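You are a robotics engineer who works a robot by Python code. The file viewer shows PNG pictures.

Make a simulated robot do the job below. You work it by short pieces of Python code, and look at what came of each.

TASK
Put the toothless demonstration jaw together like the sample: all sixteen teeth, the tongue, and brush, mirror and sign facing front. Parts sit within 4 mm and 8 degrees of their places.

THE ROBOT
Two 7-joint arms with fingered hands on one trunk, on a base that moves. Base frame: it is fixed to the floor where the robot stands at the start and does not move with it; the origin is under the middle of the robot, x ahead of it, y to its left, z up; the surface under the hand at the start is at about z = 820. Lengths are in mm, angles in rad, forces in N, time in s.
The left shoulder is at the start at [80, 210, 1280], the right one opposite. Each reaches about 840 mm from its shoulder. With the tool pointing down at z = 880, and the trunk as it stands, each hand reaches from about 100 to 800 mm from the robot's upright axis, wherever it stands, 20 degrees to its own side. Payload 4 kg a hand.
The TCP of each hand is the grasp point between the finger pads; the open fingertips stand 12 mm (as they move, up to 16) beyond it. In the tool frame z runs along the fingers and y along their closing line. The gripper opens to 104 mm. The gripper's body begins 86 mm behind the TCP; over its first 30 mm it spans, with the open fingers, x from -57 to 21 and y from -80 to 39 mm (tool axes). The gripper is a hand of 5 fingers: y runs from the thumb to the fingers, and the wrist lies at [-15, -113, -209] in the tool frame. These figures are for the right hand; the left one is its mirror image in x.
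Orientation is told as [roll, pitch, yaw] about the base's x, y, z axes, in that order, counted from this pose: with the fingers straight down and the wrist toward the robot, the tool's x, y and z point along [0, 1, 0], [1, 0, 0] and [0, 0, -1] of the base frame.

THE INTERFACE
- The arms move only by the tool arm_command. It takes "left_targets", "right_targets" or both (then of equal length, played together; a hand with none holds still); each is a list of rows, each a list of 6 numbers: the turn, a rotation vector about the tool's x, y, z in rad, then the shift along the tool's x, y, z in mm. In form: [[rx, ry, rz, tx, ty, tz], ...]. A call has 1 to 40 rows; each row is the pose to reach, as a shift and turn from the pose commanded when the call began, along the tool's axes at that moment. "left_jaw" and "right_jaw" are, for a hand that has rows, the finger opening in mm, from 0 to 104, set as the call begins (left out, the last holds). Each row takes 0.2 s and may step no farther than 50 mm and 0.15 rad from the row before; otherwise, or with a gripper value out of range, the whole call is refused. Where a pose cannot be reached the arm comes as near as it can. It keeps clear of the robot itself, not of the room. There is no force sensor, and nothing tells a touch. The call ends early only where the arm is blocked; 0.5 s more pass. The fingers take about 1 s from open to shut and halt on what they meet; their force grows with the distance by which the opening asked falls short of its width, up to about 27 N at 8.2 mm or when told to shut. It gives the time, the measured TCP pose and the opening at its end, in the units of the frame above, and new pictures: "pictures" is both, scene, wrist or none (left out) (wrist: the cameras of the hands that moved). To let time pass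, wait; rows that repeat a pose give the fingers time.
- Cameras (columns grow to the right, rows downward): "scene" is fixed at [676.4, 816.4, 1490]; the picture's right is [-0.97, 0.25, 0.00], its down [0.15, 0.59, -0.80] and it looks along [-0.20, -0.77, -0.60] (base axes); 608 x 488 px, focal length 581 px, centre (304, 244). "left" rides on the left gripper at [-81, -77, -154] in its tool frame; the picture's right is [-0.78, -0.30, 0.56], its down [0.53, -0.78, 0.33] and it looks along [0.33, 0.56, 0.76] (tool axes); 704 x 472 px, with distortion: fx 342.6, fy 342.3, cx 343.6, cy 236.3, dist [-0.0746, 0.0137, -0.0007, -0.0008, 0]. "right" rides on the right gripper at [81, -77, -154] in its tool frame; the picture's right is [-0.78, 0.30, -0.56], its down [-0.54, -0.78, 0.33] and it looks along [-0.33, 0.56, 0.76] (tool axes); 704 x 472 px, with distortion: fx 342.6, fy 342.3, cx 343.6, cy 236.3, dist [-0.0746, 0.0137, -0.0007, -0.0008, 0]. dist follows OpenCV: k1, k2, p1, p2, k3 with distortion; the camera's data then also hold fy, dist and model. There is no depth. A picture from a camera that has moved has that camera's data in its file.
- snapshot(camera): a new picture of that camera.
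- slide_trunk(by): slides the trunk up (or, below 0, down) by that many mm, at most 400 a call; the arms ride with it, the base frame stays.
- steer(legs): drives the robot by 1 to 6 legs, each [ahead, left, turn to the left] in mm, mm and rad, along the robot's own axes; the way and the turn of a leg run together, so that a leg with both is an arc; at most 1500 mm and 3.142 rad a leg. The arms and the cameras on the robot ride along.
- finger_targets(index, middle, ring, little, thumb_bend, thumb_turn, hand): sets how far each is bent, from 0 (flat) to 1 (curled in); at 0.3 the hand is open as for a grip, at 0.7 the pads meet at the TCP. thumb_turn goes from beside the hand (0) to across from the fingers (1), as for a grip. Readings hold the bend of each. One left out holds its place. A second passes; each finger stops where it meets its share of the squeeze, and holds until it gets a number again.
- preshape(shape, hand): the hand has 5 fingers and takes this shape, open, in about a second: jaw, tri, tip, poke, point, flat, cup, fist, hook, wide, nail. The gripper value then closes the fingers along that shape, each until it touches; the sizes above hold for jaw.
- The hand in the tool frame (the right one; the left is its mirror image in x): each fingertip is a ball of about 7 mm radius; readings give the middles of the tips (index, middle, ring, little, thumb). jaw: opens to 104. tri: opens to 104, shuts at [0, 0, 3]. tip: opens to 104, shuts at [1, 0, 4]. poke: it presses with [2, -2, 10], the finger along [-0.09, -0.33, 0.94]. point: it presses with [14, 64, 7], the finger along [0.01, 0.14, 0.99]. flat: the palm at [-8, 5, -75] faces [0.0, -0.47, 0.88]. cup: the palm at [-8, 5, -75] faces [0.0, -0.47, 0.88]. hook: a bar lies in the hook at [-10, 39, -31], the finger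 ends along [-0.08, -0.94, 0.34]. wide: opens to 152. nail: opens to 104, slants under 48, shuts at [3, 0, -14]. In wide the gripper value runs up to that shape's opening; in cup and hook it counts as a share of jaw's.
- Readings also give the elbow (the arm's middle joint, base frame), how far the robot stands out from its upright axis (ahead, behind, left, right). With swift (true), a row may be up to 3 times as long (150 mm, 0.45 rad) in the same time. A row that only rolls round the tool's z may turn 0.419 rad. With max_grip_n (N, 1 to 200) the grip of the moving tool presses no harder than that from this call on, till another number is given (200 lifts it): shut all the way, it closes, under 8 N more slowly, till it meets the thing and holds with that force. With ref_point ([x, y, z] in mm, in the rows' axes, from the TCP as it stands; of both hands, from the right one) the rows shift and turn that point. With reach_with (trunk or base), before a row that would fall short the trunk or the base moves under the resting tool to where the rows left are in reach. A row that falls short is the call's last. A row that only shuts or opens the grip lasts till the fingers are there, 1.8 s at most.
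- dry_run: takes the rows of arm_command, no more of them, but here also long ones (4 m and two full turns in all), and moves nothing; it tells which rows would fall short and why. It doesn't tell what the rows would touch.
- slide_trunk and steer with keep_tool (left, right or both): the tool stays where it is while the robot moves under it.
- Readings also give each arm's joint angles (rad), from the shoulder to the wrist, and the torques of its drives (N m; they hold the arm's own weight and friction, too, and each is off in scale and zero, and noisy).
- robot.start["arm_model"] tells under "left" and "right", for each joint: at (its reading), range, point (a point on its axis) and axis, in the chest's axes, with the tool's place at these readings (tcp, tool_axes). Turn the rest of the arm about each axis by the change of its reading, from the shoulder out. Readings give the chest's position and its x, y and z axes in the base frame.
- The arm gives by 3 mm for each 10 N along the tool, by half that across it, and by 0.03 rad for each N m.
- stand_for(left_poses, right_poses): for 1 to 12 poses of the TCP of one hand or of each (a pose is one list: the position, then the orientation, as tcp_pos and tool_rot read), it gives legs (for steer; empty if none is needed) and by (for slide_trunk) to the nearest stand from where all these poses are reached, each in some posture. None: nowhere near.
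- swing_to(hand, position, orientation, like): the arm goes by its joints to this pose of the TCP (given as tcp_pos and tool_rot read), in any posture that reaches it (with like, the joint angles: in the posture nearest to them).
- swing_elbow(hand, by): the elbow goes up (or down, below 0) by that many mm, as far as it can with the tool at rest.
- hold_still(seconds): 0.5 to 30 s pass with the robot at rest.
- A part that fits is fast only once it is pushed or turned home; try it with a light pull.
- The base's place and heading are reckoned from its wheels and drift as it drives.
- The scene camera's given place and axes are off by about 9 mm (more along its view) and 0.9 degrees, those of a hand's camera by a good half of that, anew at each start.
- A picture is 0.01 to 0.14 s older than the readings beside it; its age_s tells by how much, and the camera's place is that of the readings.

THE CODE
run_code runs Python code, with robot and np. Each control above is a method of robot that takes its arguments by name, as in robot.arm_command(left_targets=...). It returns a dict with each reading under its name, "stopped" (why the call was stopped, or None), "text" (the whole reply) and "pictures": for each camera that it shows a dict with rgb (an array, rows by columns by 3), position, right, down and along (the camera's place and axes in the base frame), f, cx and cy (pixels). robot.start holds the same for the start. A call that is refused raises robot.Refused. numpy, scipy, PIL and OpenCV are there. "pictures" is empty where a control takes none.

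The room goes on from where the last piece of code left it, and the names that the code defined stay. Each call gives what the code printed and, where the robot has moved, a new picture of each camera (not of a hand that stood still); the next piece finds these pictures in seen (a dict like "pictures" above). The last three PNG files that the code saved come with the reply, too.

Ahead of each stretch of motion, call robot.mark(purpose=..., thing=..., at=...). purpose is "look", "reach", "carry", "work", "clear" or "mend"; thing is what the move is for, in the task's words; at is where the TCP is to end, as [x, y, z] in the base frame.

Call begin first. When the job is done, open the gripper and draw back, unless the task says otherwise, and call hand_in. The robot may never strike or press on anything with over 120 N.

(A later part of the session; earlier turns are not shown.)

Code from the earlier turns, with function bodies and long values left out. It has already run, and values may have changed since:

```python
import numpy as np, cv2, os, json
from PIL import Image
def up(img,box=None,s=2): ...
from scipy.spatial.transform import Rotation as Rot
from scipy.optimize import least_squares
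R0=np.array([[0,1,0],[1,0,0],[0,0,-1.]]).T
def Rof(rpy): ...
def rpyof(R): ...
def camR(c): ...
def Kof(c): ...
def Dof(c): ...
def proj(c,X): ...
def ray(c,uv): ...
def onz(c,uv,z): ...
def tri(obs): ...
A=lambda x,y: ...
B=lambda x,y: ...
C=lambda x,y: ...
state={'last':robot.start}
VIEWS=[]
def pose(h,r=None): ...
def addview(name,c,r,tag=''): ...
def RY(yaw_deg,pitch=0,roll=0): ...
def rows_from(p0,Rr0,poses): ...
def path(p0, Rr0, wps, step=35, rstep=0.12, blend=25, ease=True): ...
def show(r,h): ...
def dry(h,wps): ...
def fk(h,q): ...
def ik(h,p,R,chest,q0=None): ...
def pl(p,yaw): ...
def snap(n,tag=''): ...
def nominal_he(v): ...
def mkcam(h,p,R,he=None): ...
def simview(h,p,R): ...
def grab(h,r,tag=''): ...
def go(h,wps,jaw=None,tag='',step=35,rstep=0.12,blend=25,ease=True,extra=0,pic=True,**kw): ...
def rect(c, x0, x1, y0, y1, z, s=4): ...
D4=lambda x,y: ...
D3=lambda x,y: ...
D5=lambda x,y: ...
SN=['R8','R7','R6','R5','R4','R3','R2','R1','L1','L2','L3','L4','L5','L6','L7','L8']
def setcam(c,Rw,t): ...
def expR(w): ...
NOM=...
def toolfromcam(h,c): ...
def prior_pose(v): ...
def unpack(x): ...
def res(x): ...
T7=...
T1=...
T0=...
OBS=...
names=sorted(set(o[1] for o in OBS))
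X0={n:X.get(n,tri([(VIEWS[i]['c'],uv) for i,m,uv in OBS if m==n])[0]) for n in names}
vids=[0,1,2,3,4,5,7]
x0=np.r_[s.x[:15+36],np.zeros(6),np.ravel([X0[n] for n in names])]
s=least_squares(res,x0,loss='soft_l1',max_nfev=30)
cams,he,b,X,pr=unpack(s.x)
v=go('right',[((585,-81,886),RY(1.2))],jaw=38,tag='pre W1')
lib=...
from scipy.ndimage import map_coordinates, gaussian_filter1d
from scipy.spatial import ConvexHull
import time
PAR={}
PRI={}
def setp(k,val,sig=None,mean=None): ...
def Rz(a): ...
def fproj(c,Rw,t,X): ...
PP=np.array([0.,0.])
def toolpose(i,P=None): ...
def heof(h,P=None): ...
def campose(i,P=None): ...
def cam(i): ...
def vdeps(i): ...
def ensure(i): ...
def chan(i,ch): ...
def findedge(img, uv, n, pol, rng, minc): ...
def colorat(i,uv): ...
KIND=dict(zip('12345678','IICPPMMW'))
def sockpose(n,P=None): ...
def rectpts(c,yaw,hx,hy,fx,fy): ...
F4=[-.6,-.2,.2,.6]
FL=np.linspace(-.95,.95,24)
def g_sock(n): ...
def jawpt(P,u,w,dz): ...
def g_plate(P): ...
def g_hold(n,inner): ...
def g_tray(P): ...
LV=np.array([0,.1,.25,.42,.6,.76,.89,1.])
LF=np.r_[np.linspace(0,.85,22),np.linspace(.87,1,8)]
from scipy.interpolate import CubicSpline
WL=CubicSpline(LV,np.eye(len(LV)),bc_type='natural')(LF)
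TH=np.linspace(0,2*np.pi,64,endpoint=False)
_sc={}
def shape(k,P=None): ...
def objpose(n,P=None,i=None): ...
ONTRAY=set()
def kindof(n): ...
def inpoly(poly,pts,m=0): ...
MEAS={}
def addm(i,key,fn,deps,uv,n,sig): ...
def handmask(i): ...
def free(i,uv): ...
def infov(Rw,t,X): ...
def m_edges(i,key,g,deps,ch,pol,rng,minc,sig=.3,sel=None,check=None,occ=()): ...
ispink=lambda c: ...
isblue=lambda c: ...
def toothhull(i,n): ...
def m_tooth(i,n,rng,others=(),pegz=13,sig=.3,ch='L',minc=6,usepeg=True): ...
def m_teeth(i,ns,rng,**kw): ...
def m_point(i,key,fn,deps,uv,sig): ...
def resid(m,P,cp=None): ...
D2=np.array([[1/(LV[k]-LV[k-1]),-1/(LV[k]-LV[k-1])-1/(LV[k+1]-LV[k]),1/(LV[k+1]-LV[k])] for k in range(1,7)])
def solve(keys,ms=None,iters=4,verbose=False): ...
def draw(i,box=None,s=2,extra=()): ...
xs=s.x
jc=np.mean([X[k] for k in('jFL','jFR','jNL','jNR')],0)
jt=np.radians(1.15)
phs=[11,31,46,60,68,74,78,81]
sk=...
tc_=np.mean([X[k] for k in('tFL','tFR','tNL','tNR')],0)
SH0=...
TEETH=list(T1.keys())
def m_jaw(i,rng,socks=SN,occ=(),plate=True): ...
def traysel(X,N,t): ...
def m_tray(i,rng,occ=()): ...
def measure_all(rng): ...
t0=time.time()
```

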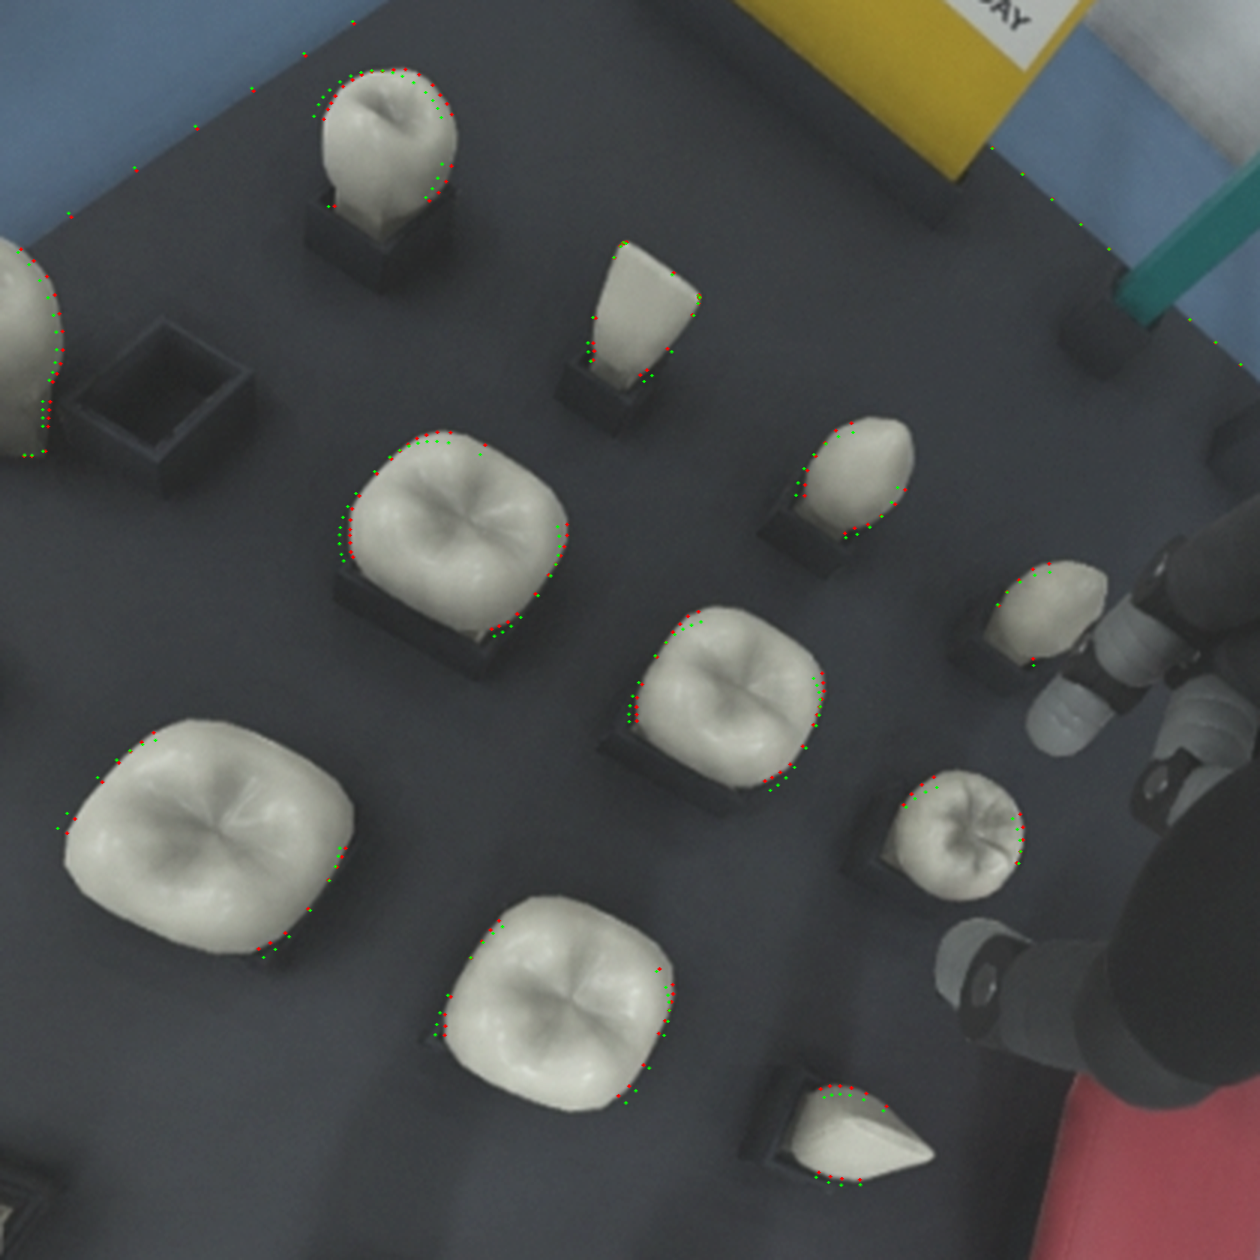

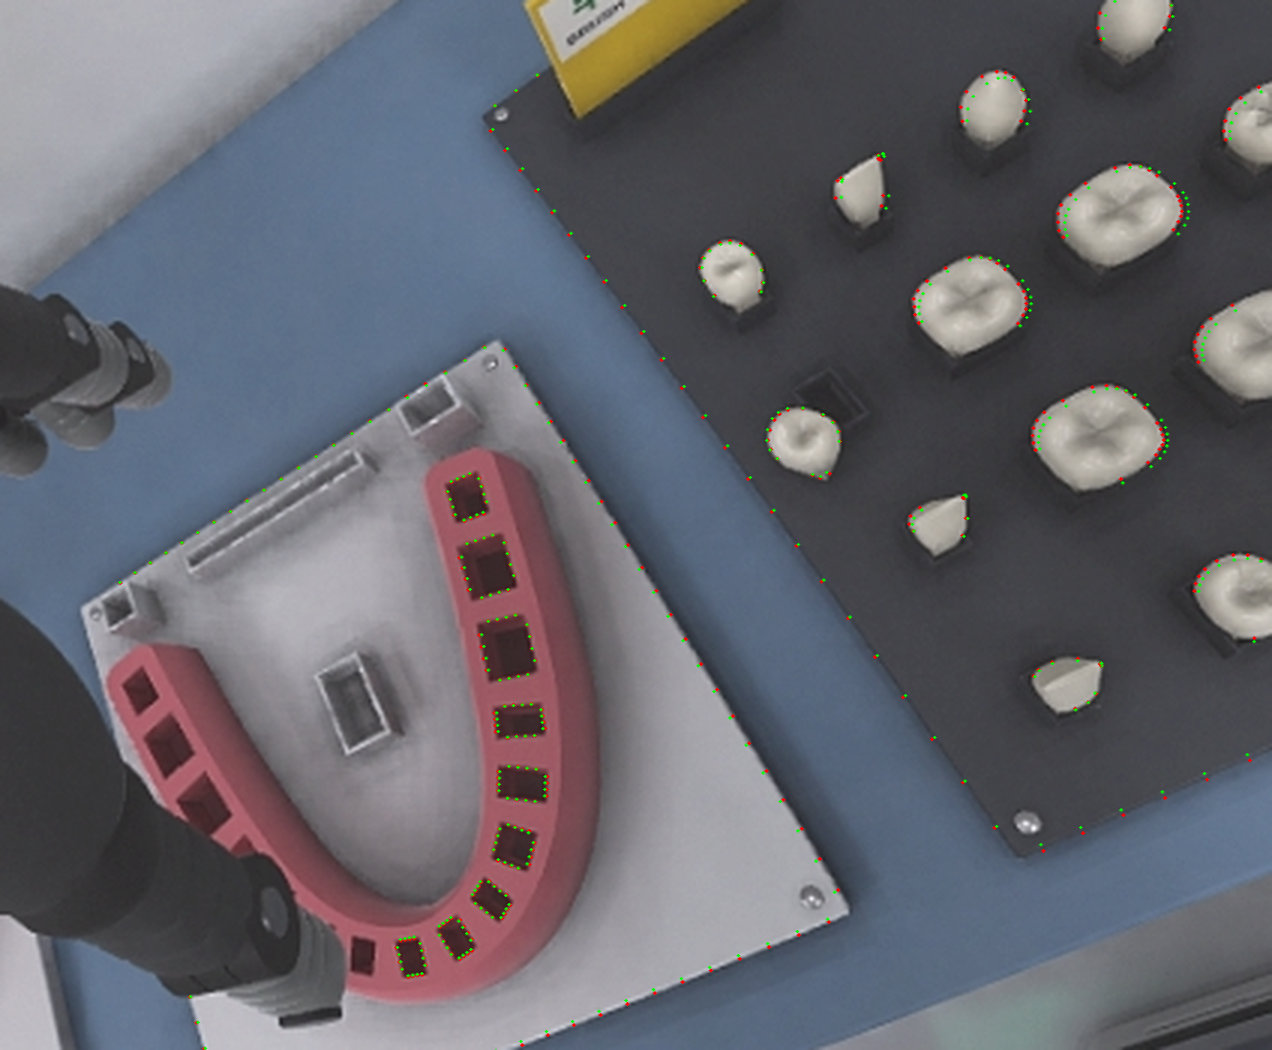

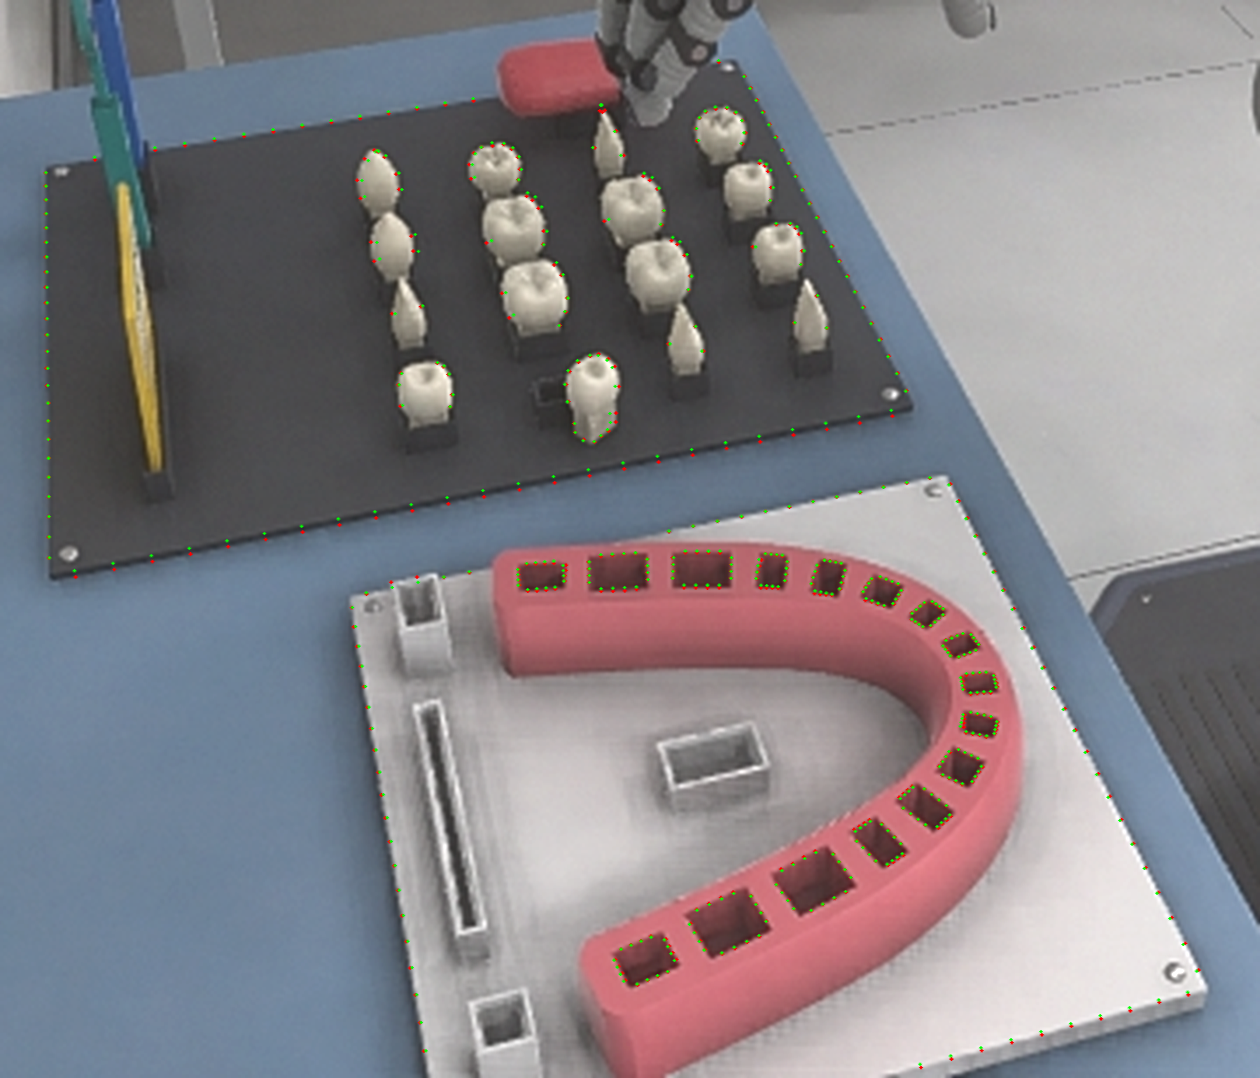

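```python
t0=time.time()
def allkeys(): return [k for k in PAR if k!='v6']
for rng in (5,3,2):
    measure_all(rng); sd,med,N=solve(allkeys(),iters=2); print(rng,med,N,time.time()-t0)
for k in allkeys(): print(k,PAR[k] if not k.startswith('o_') else np.r_[PAR[k][:2],np.degrees(PAR[k][3])])
for i in (1,3,7,8):
    Rc,tc=heof('right'); print(i,fproj(VIEWS[i]['c'],Rc,tc,VIEWS[i]['tips'][[0,4]]))
draw(8,(0,20,420,440),3).save('a.png'); draw(7,(0,100,350,472),3.5).save('b.png')
```

```text
5 0.11136146069117969 2772 7.187737226486206
3 0.08590608956894363 2823 14.9203462600708
2 0.08543962535558892 2809 20.38553786277771
he_left [ -2.38   1.5   -0.61  -6.74  -4.09 -13.03]
he_right [ 3.19 -5.56 -0.27  3.45 -2.94  1.14]
base [-1.28 -2.17  0.37]
scene [ -3.15  -5.81 -11.02  -3.09  -3.56  -4.96]
v1 [-0.09 -0.01  0.15  0.39  0.44  0.04]
v2 [ 0.06 -0.04 -0.04 -0.83 -1.18  0.3 ]
v3 [ 0.72 -0.15 -0.09 -0.31 -0.34 -0.63]
v4 [ 0.09 -0.22  0.13  0.77  0.61  0.33]
v5 [-0.13  0.13 -0.06 -0.12  0.31  0.04]
v7 [-0.01  0.59 -0.19 -0.85 -0.9   0.43]
v8 [-0.85 -0.32  0.15  0.52  0.74  0.16]
jaw [553.94 319.1  861.66   0.02]
sock [-94.48  10.09   0.18 -87.27  28.98   0.54 -73.61  45.49   0.84 -54.9   58.77   1.05 -33.79  68.56   1.2   -6.36  77.45   1.3   26.97  85.51   1.36  57.77
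  91.83   1.38]
ssize [ 6.55  5.06  7.12  7.07  9.53  6.01  9.99 12.01  7.48  9.5 ]
jplate [  0.   -34.91 135.66 135.54]
tray [621.7  -31.01 820.22   0.02 201.06 160.66]
trayt [4.03]
pegh [19.65]
sh_I [48.51  2.73  5.31  4.1   6.15  7.27  7.64  7.34  5.64  3.99  2.63  1.46  5.69  6.71  7.52  8.15  8.56  8.75  9.02  8.48]
sh_C [52.74  2.18  5.87  6.21  7.51  9.25 10.39 10.35  9.14  6.69  4.04  1.15  7.9   9.27 10.02 10.34  9.08  6.8   4.05  0.99]
sh_P [43.54  2.35  6.82  4.42  9.84 11.05 11.87 12.04 12.18 11.39 10.15  8.52  6.42  8.38 10.08 10.34 10.65  9.9   8.27  4.79]
sh_M [42.81  2.99  9.39 10.98 11.03 13.28 14.79 14.98 15.16 13.99 12.5   9.14 11.78 13.74 15.73 16.   16.2  15.38 13.9  10.65]
sh_W [39.63  2.16  6.    8.    8.51 10.87 12.83 13.18 13.35 12.34 10.76  8.14  9.07 10.97 12.59 13.12 13.31 12.35 10.74  7.85]
o_P1 [645.12  89.93   2.31]
o_I1 [646.26  33.75   1.7 ]
o_C1 [647.53 -22.39   0.97]
o_C2 [648.78 -78.55   1.5 ]
o_Pl [569.48 106.34  36.91]
o_M1 [584.16  32.37   1.38]
o_M2 [585.35 -23.78   1.74]
o_W1 [586.47 -79.88   1.59]
o_I2 [520.64  87.21   0.68]
o_M3 [521.93  31.01   1.54]
o_M4 [523.13 -25.21   1.42]
o_I3 [524.26 -81.29   0.36]
o_P2 [459.6   29.66   1.67]
o_P3 [460.82 -26.59   1.79]
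o_W2 [462.03 -82.69   1.36]
o_I4 [458.45  85.79   0.94]
1 [[365.35 211.47]
 [313.3  401.29]]
3 [[365.35 211.47]
 [313.3  401.29]]
7 [[363.43 243.15]
 [325.52 357.93]]
8 [[360.18 256.35]
 [332.26 337.86]]
at 18 s; pictures: a.png, b.png
```

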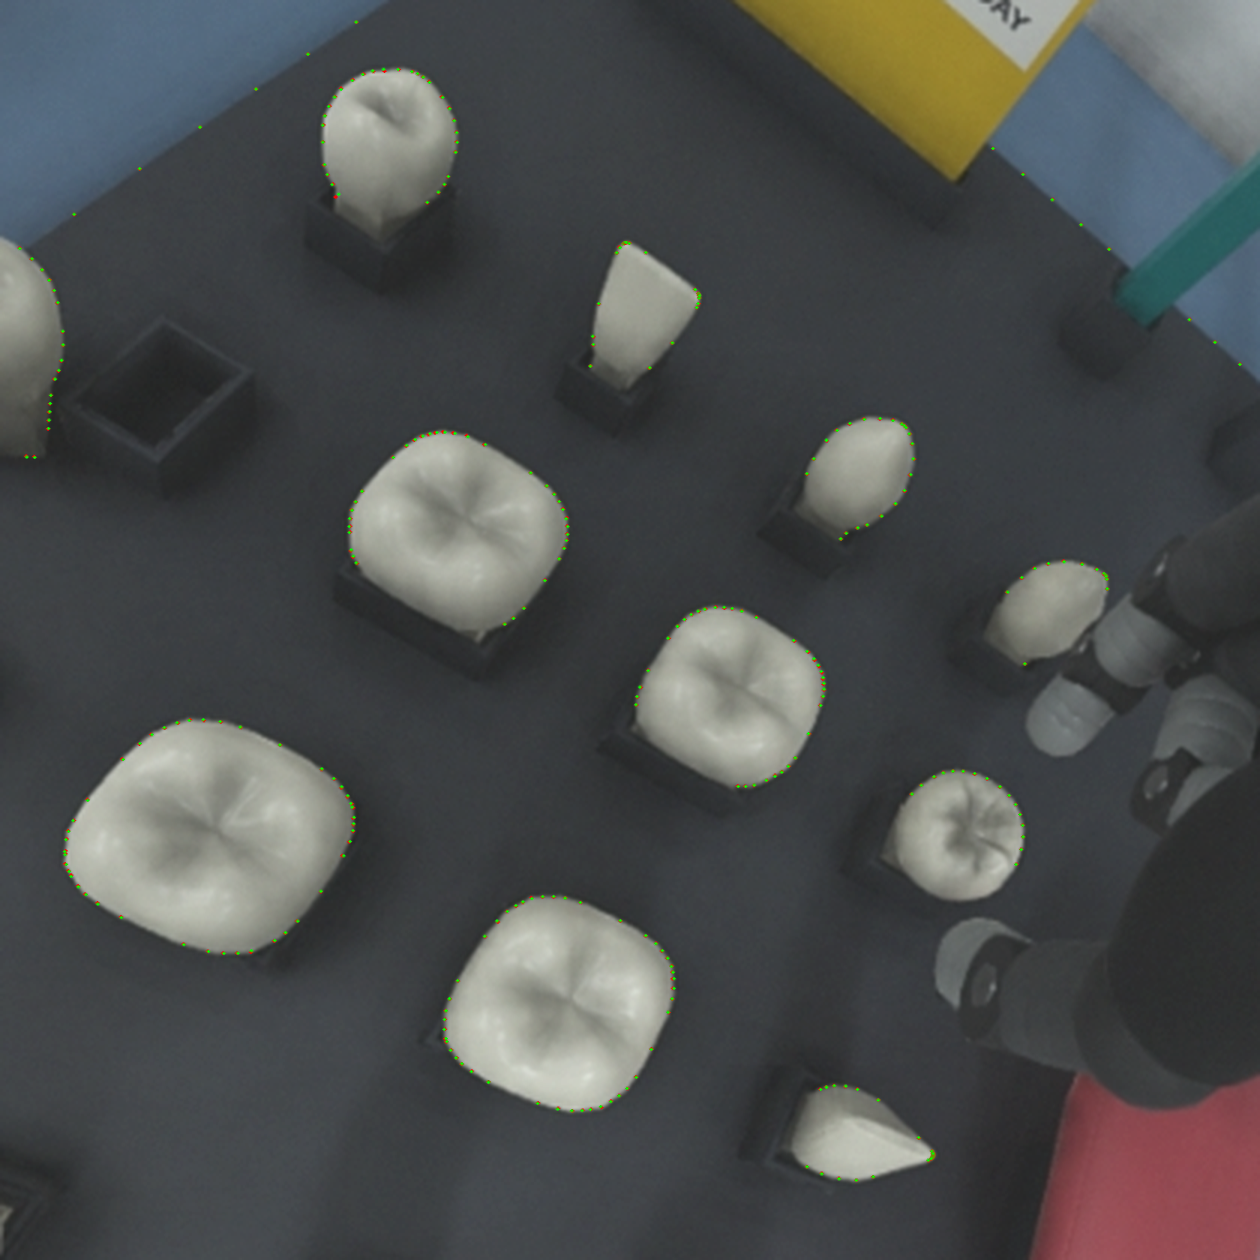

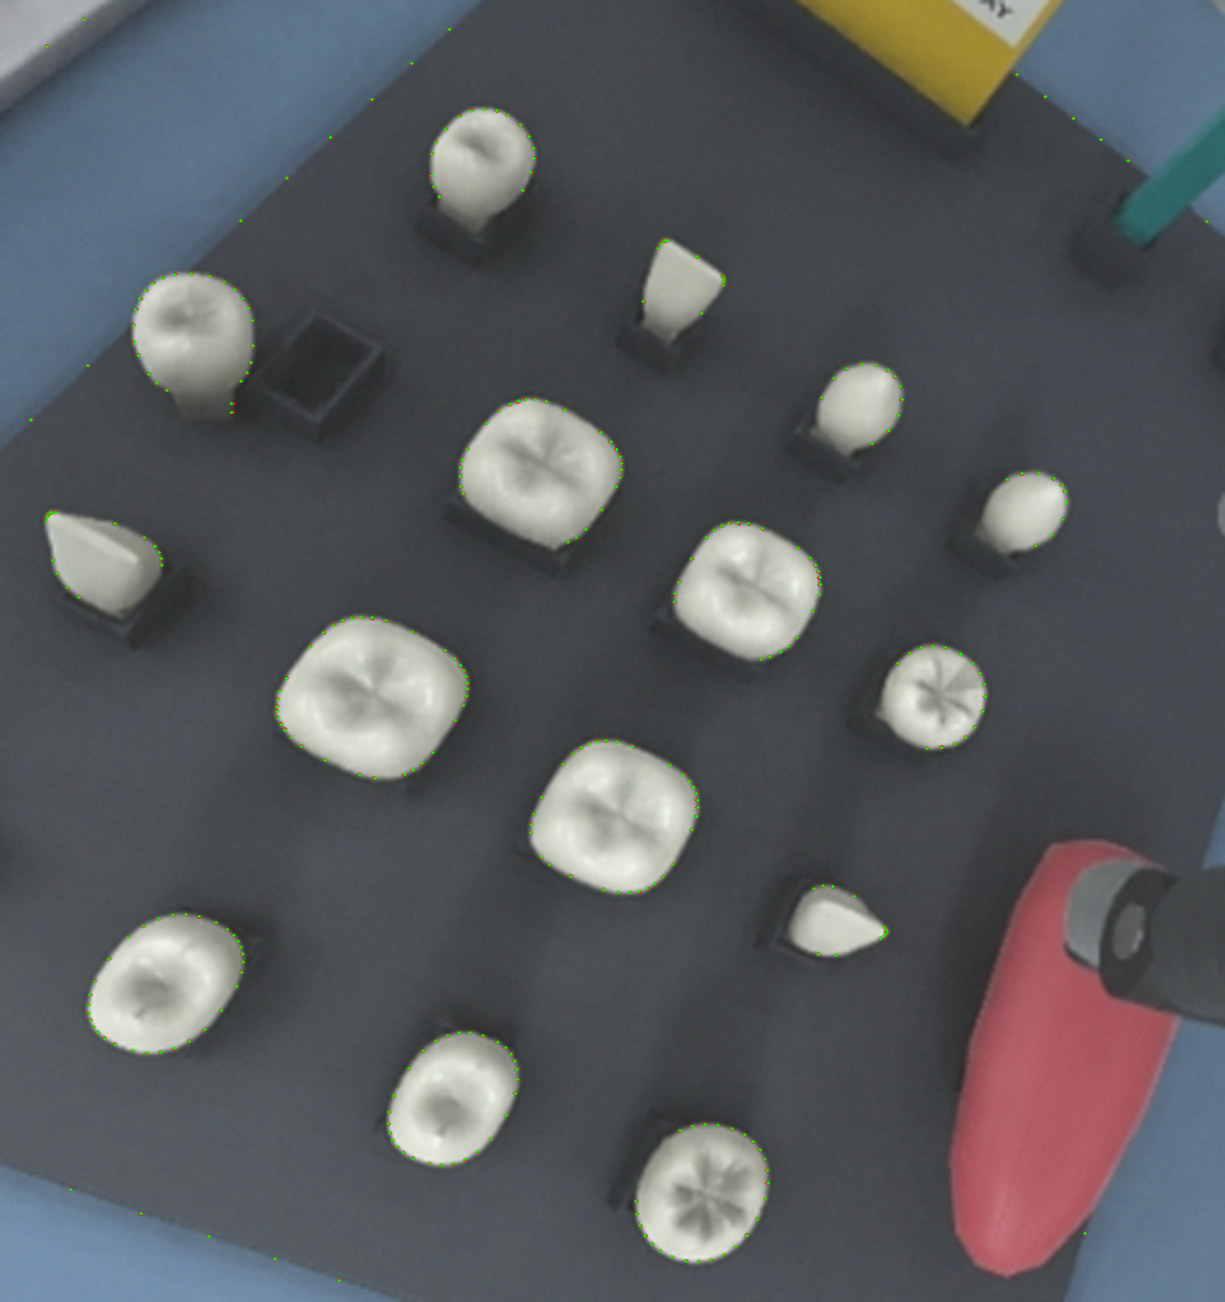

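```python
lib2=r'''
def m_tip(i,k,rng,init=None,pol=0,a0=None,span=75,ch='L',minc=2.5):
    v=VIEWS[i]; h=v['cam']; c=v['c']; Rc,tc=heof(h); T=v['tips'][k]; j=0 if k==0 else 1
    q=fproj(c,Rc,tc,T[None])[0]; d=(T-tc)/np.linalg.norm(T-tc)
    if a0 is None: a0={('right',0):130,('right',4):200,('left',0):50,('left',4):-20}[(h,k)]
    ang=np.radians(a0+np.linspace(-span,span,15)); n2=np.c_[np.cos(ang),np.sin(ang)]
    N=n2@Rc[:,:2].T; N-=np.outer(N@d,d); N/=np.linalg.norm(N,axis=1,keepdims=True)
    uv=fproj(c,Rc,tc,T+N*PAR['tipr'][j])
    if init is not None: uv=uv+np.array(init)-q
    off,ok,_=findedge(chan(i,ch),uv,n2,pol,rng,minc); e=uv+n2*off[:,None]; N=N[ok]
    key='t%d_%d'%(i,k)
    if key not in PAR: setp(key,np.zeros(3),.4)
    def fn(P):
        p,R=toolpose(i,P); return (T+P[key]+N*P['tipr'][j])@R.T+p
    addm(i,'tip%d'%k,fn,['tipr',key],e[ok],n2[ok],.4)
'''
exec(lib2); open('lib2.py','w').write(lib2)
setp('tipr',[7,7.5],1)
m_tip(8,0,3,(352.8,260.5),-1); m_tip(8,4,3,(325.8,339.8),-1,a0=215,span=60)
m_tip(7,0,3,(358.5,246.5),-1); m_tip(7,4,3,(319,360),-1,a0=205,span=55,ch='G')
sd,med,N=solve(allkeys(),iters=2)
m_tip(8,0,2,None,-1); m_tip(8,4,2,None,-1,a0=215,span=60); m_tip(7,0,2,None,-1); m_tip(7,4,2,None,-1,a0=205,span=55,ch='G')
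sd,med,N=solve(allkeys(),iters=2)
for k in ['he_left','he_right','tipr','t8_0','t8_4','t7_0','t7_4','jaw','tray','o_W1','v7','v8']: print(k,PAR[k],sd[k])
def tipdraw(i):
    p,R=toolpose(i); out=[]; Rw,t=campose(i)
    for k,j in ((0,0),(4,1)):
        Xc=R@VIEWS[i]['tips'][k]+p; d=(Xc-t)/np.linalg.norm(Xc-t); a=np.cross(d,[0,0,1.]); a/=np.linalg.norm(a); b=np.cross(d,a)
        th=np.linspace(0,2*np.pi,30); out.append((Xc+PAR['tipr'][j]*(np.outer(np.cos(th),a)+np.outer(np.sin(th),b)),(255,255,0)))
    return out
Image.fromarray(np.hstack([np.array(draw(i,(280,185,400,435),4,tipdraw(i))) for i in (1,7,8)])).save('a.png')
Image.fromarray(np.hstack([np.array(draw(i,(280,195,410,455),4,tipdraw(i))) for i in (4,5,6)])).save('b.png')
```

```text
he_left [ -3.18   2.98  -4.59  -6.84  -4.06 -12.88] [0.88 1.13 1.   1.08 0.95 2.89]
he_right [ 2.5  -3.88 -4.39  3.41 -2.99  1.33] [0.57 0.5  0.89 0.95 0.96 2.82]
tipr [6.93 8.28] [0.13 0.18]
t8_0 [ 0.55 -0.45  0.57] [0.27 0.29 0.35]
t8_4 [-0.32 -0.02 -0.15] [0.27 0.26 0.36]
t7_0 [-0.13  0.25 -0.23] [0.27 0.31 0.35]
t7_4 [ 0.   -0.03 -0.  ] [0.27 0.27 0.37]
jaw [555.54 318.48 865.72   0.02] [1.1  0.81 1.15 0.  ]
tray [623.26 -31.63 824.28   0.02 201.06 160.66] [0.59 0.57 1.2  0.   0.42 0.34]
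o_W1 [588.01 -80.49   0.     0.03   0.     0.  ] [0.58 0.59 0.   0.04 0.   0.  ]
v7 [-0.17  0.66 -0.25 -0.82 -0.82  0.47] [0.35 0.34 0.32 0.87 0.87 0.81]
v8 [-1.01 -0.25  0.09  0.55  0.8   0.2 ] [0.35 0.34 0.45 0.9  0.88 0.82]
at 18 s; pictures: a.png, b.png
```

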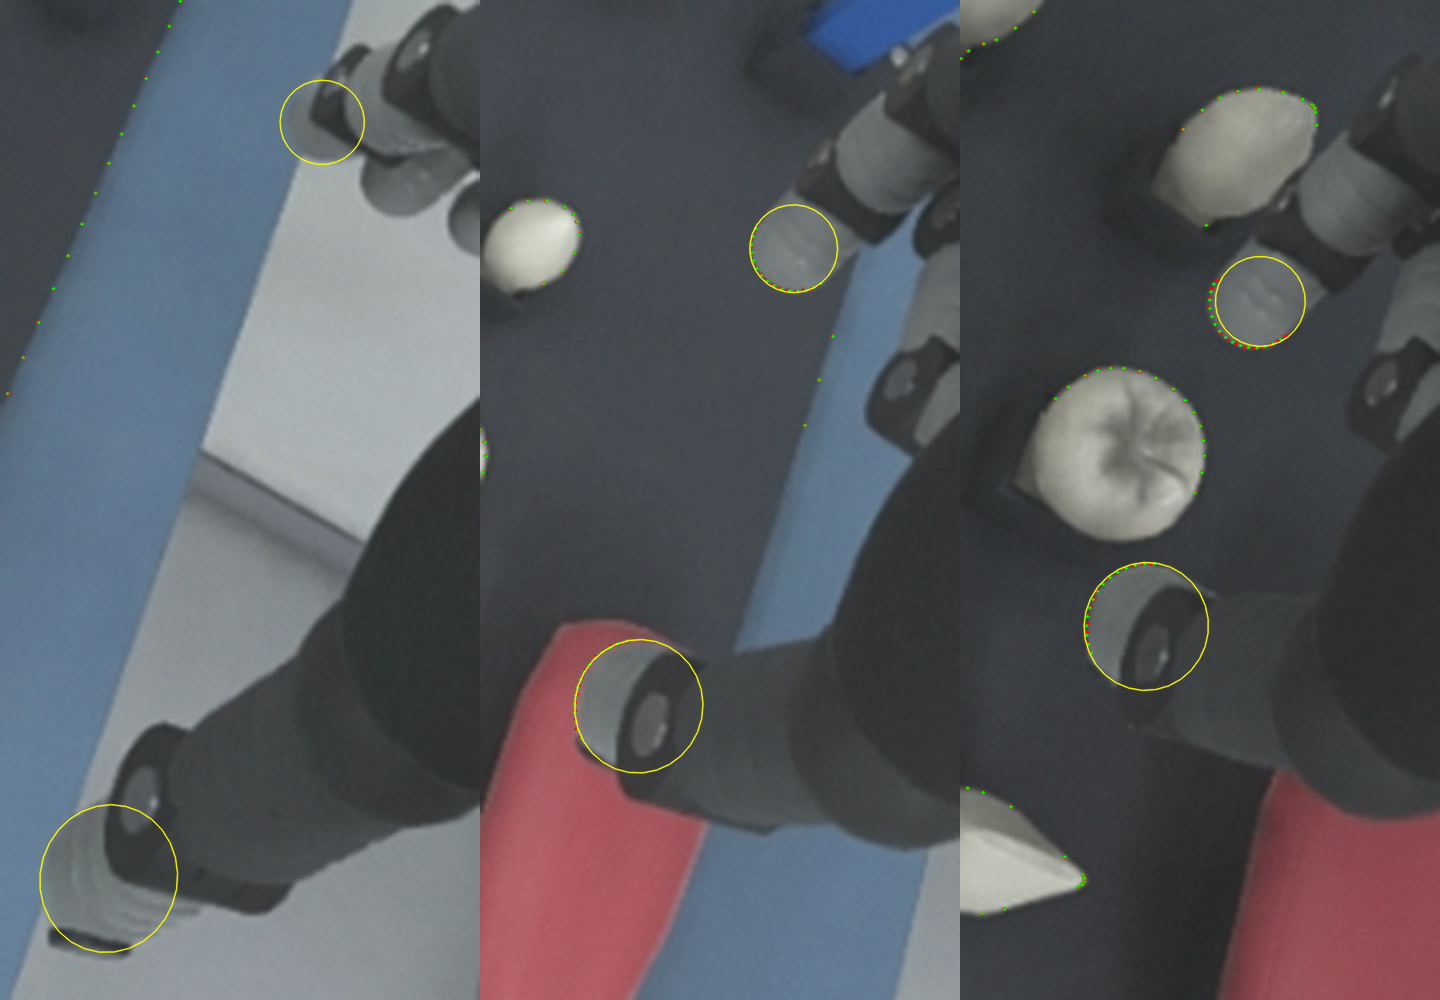

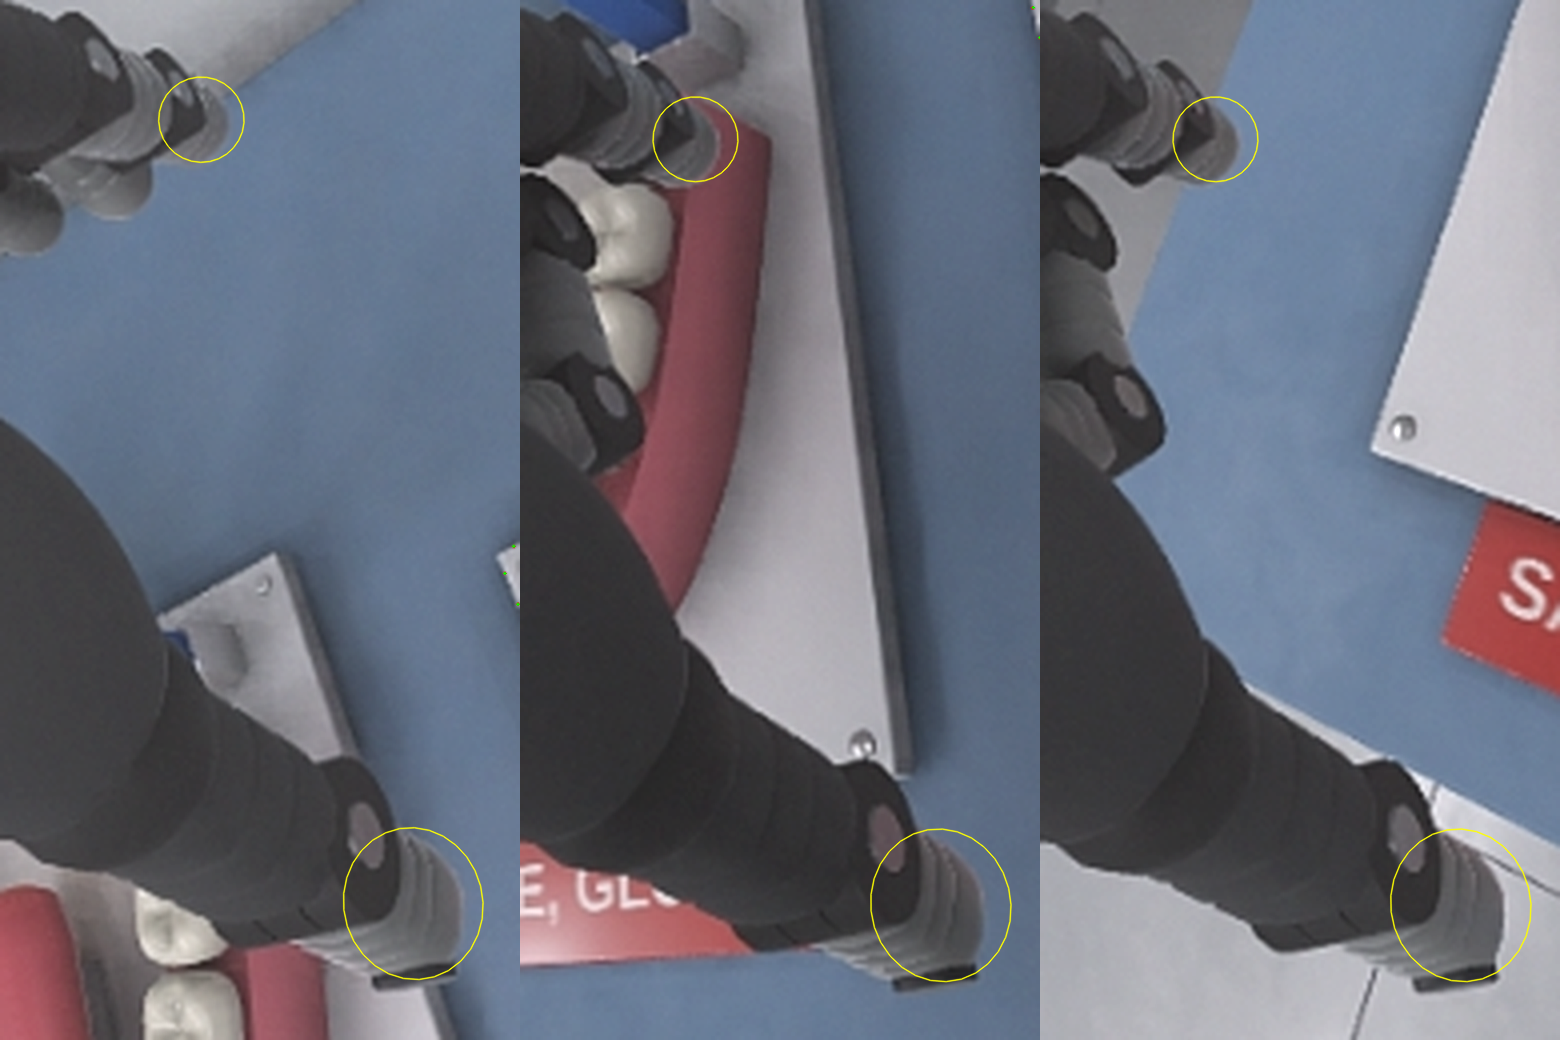

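```python
Rc,tc=heof('left')
for i,k,pol,a0,span,ch in [(5,0,1,30,55,'RG'),(6,0,1,30,55,'B'),(6,4,1,-20,45,'L'),(4,4,0,-20,45,'RG')]:
    q=fproj(VIEWS[i]['c'],Rc,tc,VIEWS[i]['tips'][[k]])[0]
    m_tip(i,k,2.5,q+[-5.5,0],pol,a0,span,ch,1.5)
sd,med,N=solve(allkeys(),iters=3)
for k in ['he_left','he_right','tipr','jaw','tray','o_W1','v7','v8','base']: print(k,PAR[k],sd[k])
for i in (5,7,8):
    p,R=toolpose(i); v=VIEWS[i]; print(i,'true-cmd',p-v['cmd'][0],np.degrees(Rot.from_matrix(R@v['cmd'][1].T).as_rotvec()),'true-read',p-v['p'],'true-camread',p-toolfromcam(v['cam'],v['c'])[0])
Image.fromarray(np.hstack([np.array(draw(i,(280,195,410,455),4,tipdraw(i))) for i in (4,5,6)])).save('b.png')
```

```text
he_left [ -5.57   2.88  -2.9   -6.89  -4.07 -12.91] [0.35 0.33 0.51 1.07 0.95 1.4 ]
he_right [ 1.79 -3.29 -3.06  3.5  -3.3   1.05] [0.4  0.33 0.57 0.94 0.96 1.39]
tipr [6.84 8.25] [0.11 0.13]
jaw [555.71 316.44 865.57   0.02] [0.45 0.42 0.94 0.  ]
tray [623.27 -32.33 824.3    0.02 200.29 160.07] [0.53 0.46 1.   0.   0.34 0.27]
o_W1 [588.18 -80.99   0.     0.03   0.     0.  ] [0.52 0.52 0.   0.04 0.   0.  ]
v7 [-0.18  0.61 -0.15 -0.74 -0.82  0.47] [0.34 0.33 0.31 0.87 0.87 0.81]
v8 [-1.12 -0.32  0.62  0.71  0.8   0.22] [0.34 0.34 0.4  0.89 0.88 0.82]
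base [-0.78 -1.39  0.3 ] [0.55 0.79 1.13]
5 true-cmd [-0.94 -0.46  2.22] [-0.1  -0.22 -0.13] true-read [-0.24 -0.76  0.52] true-camread [0.   0.95 0.04]
7 true-cmd [-0.26 -1.25 -0.15] [-0.06  0.26  0.06] true-read [0.34 0.45 0.45] true-camread [-0.7   0.77 -0.75]
8 true-cmd [-1.29 -0.56 -2.18] [-0.02  0.36 -0.1 ] true-read [ 0.01 -1.16  0.52] true-camread [-2.25  0.52  0.72]
at 18 s; pictures: b.png
```

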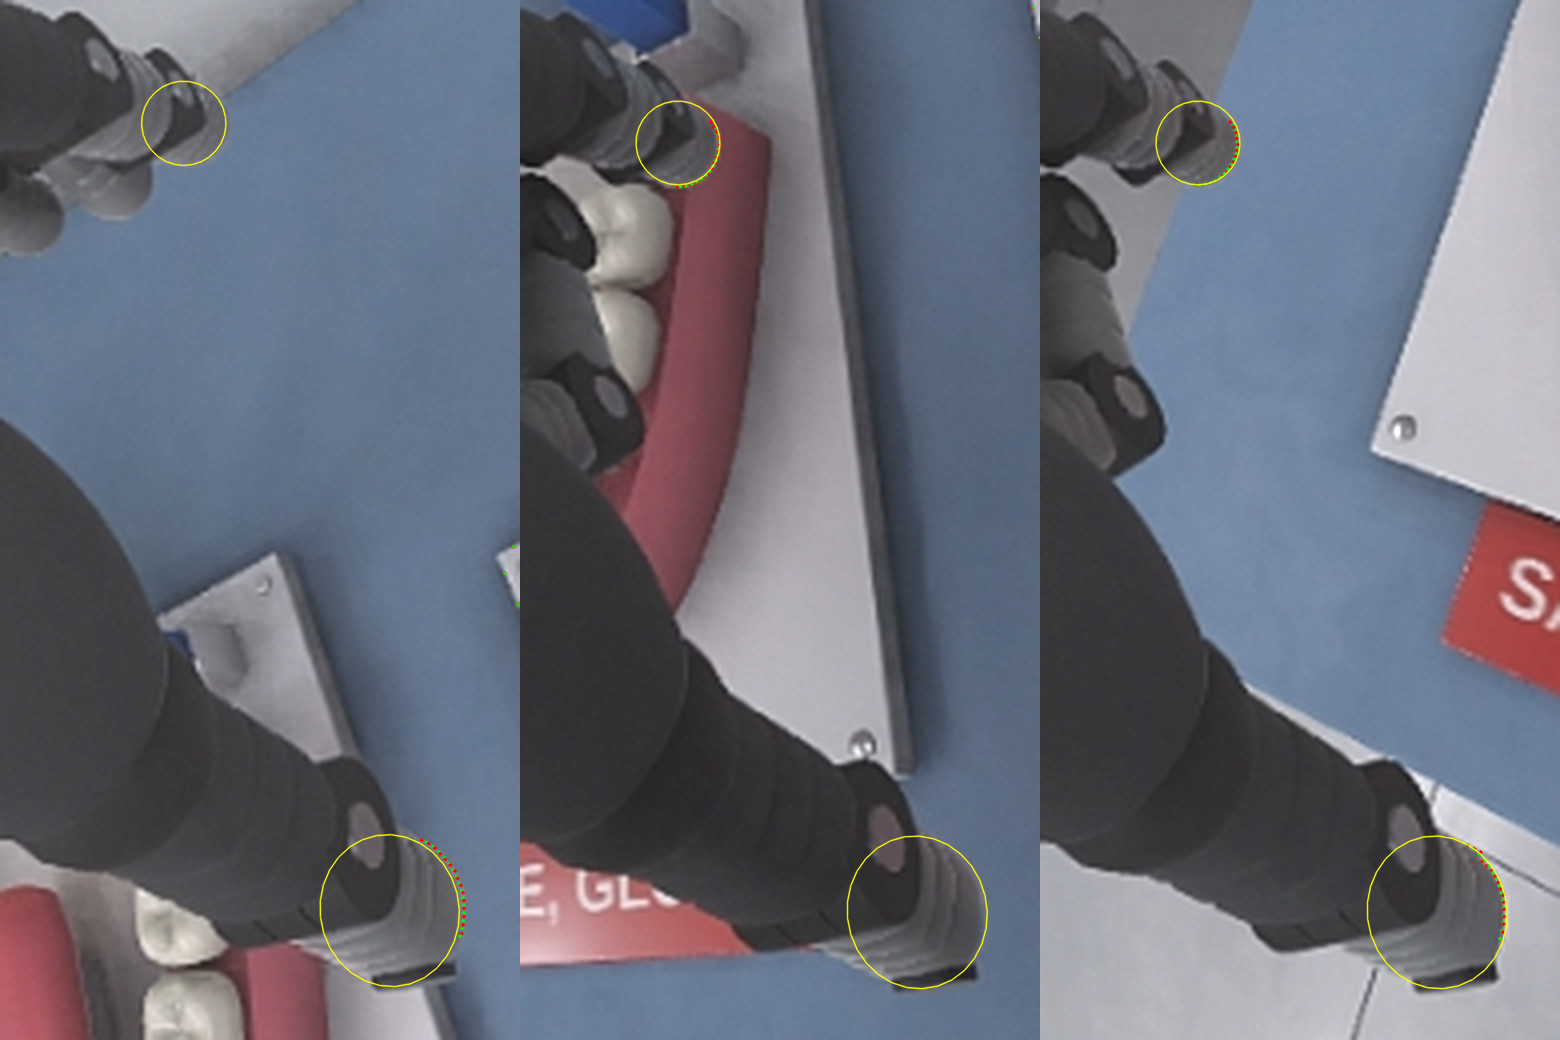

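```python
lib3=r'''
OFF={}
def setoff(i):
    v=VIEWS[i]; p,R=toolpose(i); OFF[v['cam']]=(p-v['cmd'][0],R@v['cmd'][1].T)
def T(h,p,R):
    dp,dR=OFF[h]; return (np.array(p,float)-dp,dR.T@R)
def fmt(p,R): return '%s rpy %s'%(np.round(p,2),np.round(np.degrees(rpyof(R)),2))
PRESENT=list(TEETH); PLACED=[]
def locate(i,tray=True,jaw=False,skip=(),rngs=(5,2.5,2)):
    ensure(i); occn=[n for n in skip if 'o_'+n in PAR]
    for rng in rngs:
        occ=[h for h in (toothhull(i,n) for n in occn) if h is not None]
        if tray:
            hs=m_teeth(i,[n for n in PRESENT if n not in skip],rng); m_tray(i,rng,hs+occ)
        if jaw:
            hs=[h for h in (toothhull(i,n) for n in PLACED) if h is not None]
            m_jaw(i,rng,[n for n in SN if n not in FILLED],occ=hs+occ)
        sd,med,N=solve(['v%d'%i],[m for (j,k),m in MEAS.items() if j==i and k not in skip and not k.startswith('@') and not k.startswith('tip')],iters=2)
    p,R=toolpose(i); v=VIEWS[i]
    print('view',i,'tool',fmt(p,R),'N',N,'med %.2f'%med,'sd',sd['v%d'%i][:3],'true-cmd',p-v['cmd'][0],'d',PAR['v%d'%i])
    return p,R
FILLED=[]
'''
exec(lib3); open('lib3.py','w').write(lib3)
setoff(8)
p,R=objpose('W1'); print(p)
v=go('right',[T('right',(p[0]-.3,p[1],859.5),RY(1.3))],step=15,tag='around W1')
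locate(v['id'])
print(v['tips'][[0,4]])
draw(v['id'],(250,210,430,390),6,tipdraw(v['id'])).save('a.png')
```

```text
[588.18 -80.99 824.3 ]
t 20.8 right pos [589.5, -80.7, 861.8] rot [ 0.23 -0.23  1.55] gap 37.0 stopped None
   rows 4 meas-cmd [ 0.33 -0.27  0.12] [0.22 0.13 0.14]
   view 9
view 9 tool [588.08 -81.22 861.47] rpy [ 0.29 -0.16  1.55] N 298 med 0.15 sd [0.02 0.01 0.05] true-cmd [-1.09 -0.79 -0.22] d [-0.82 -0.61  0.27 -0.74  2.24  0.51]
[[ -0.6  26.6   3.6]
 [ -0.2 -26.9   3.3]]
at 21 s; pictures: scene, right, a.png
```

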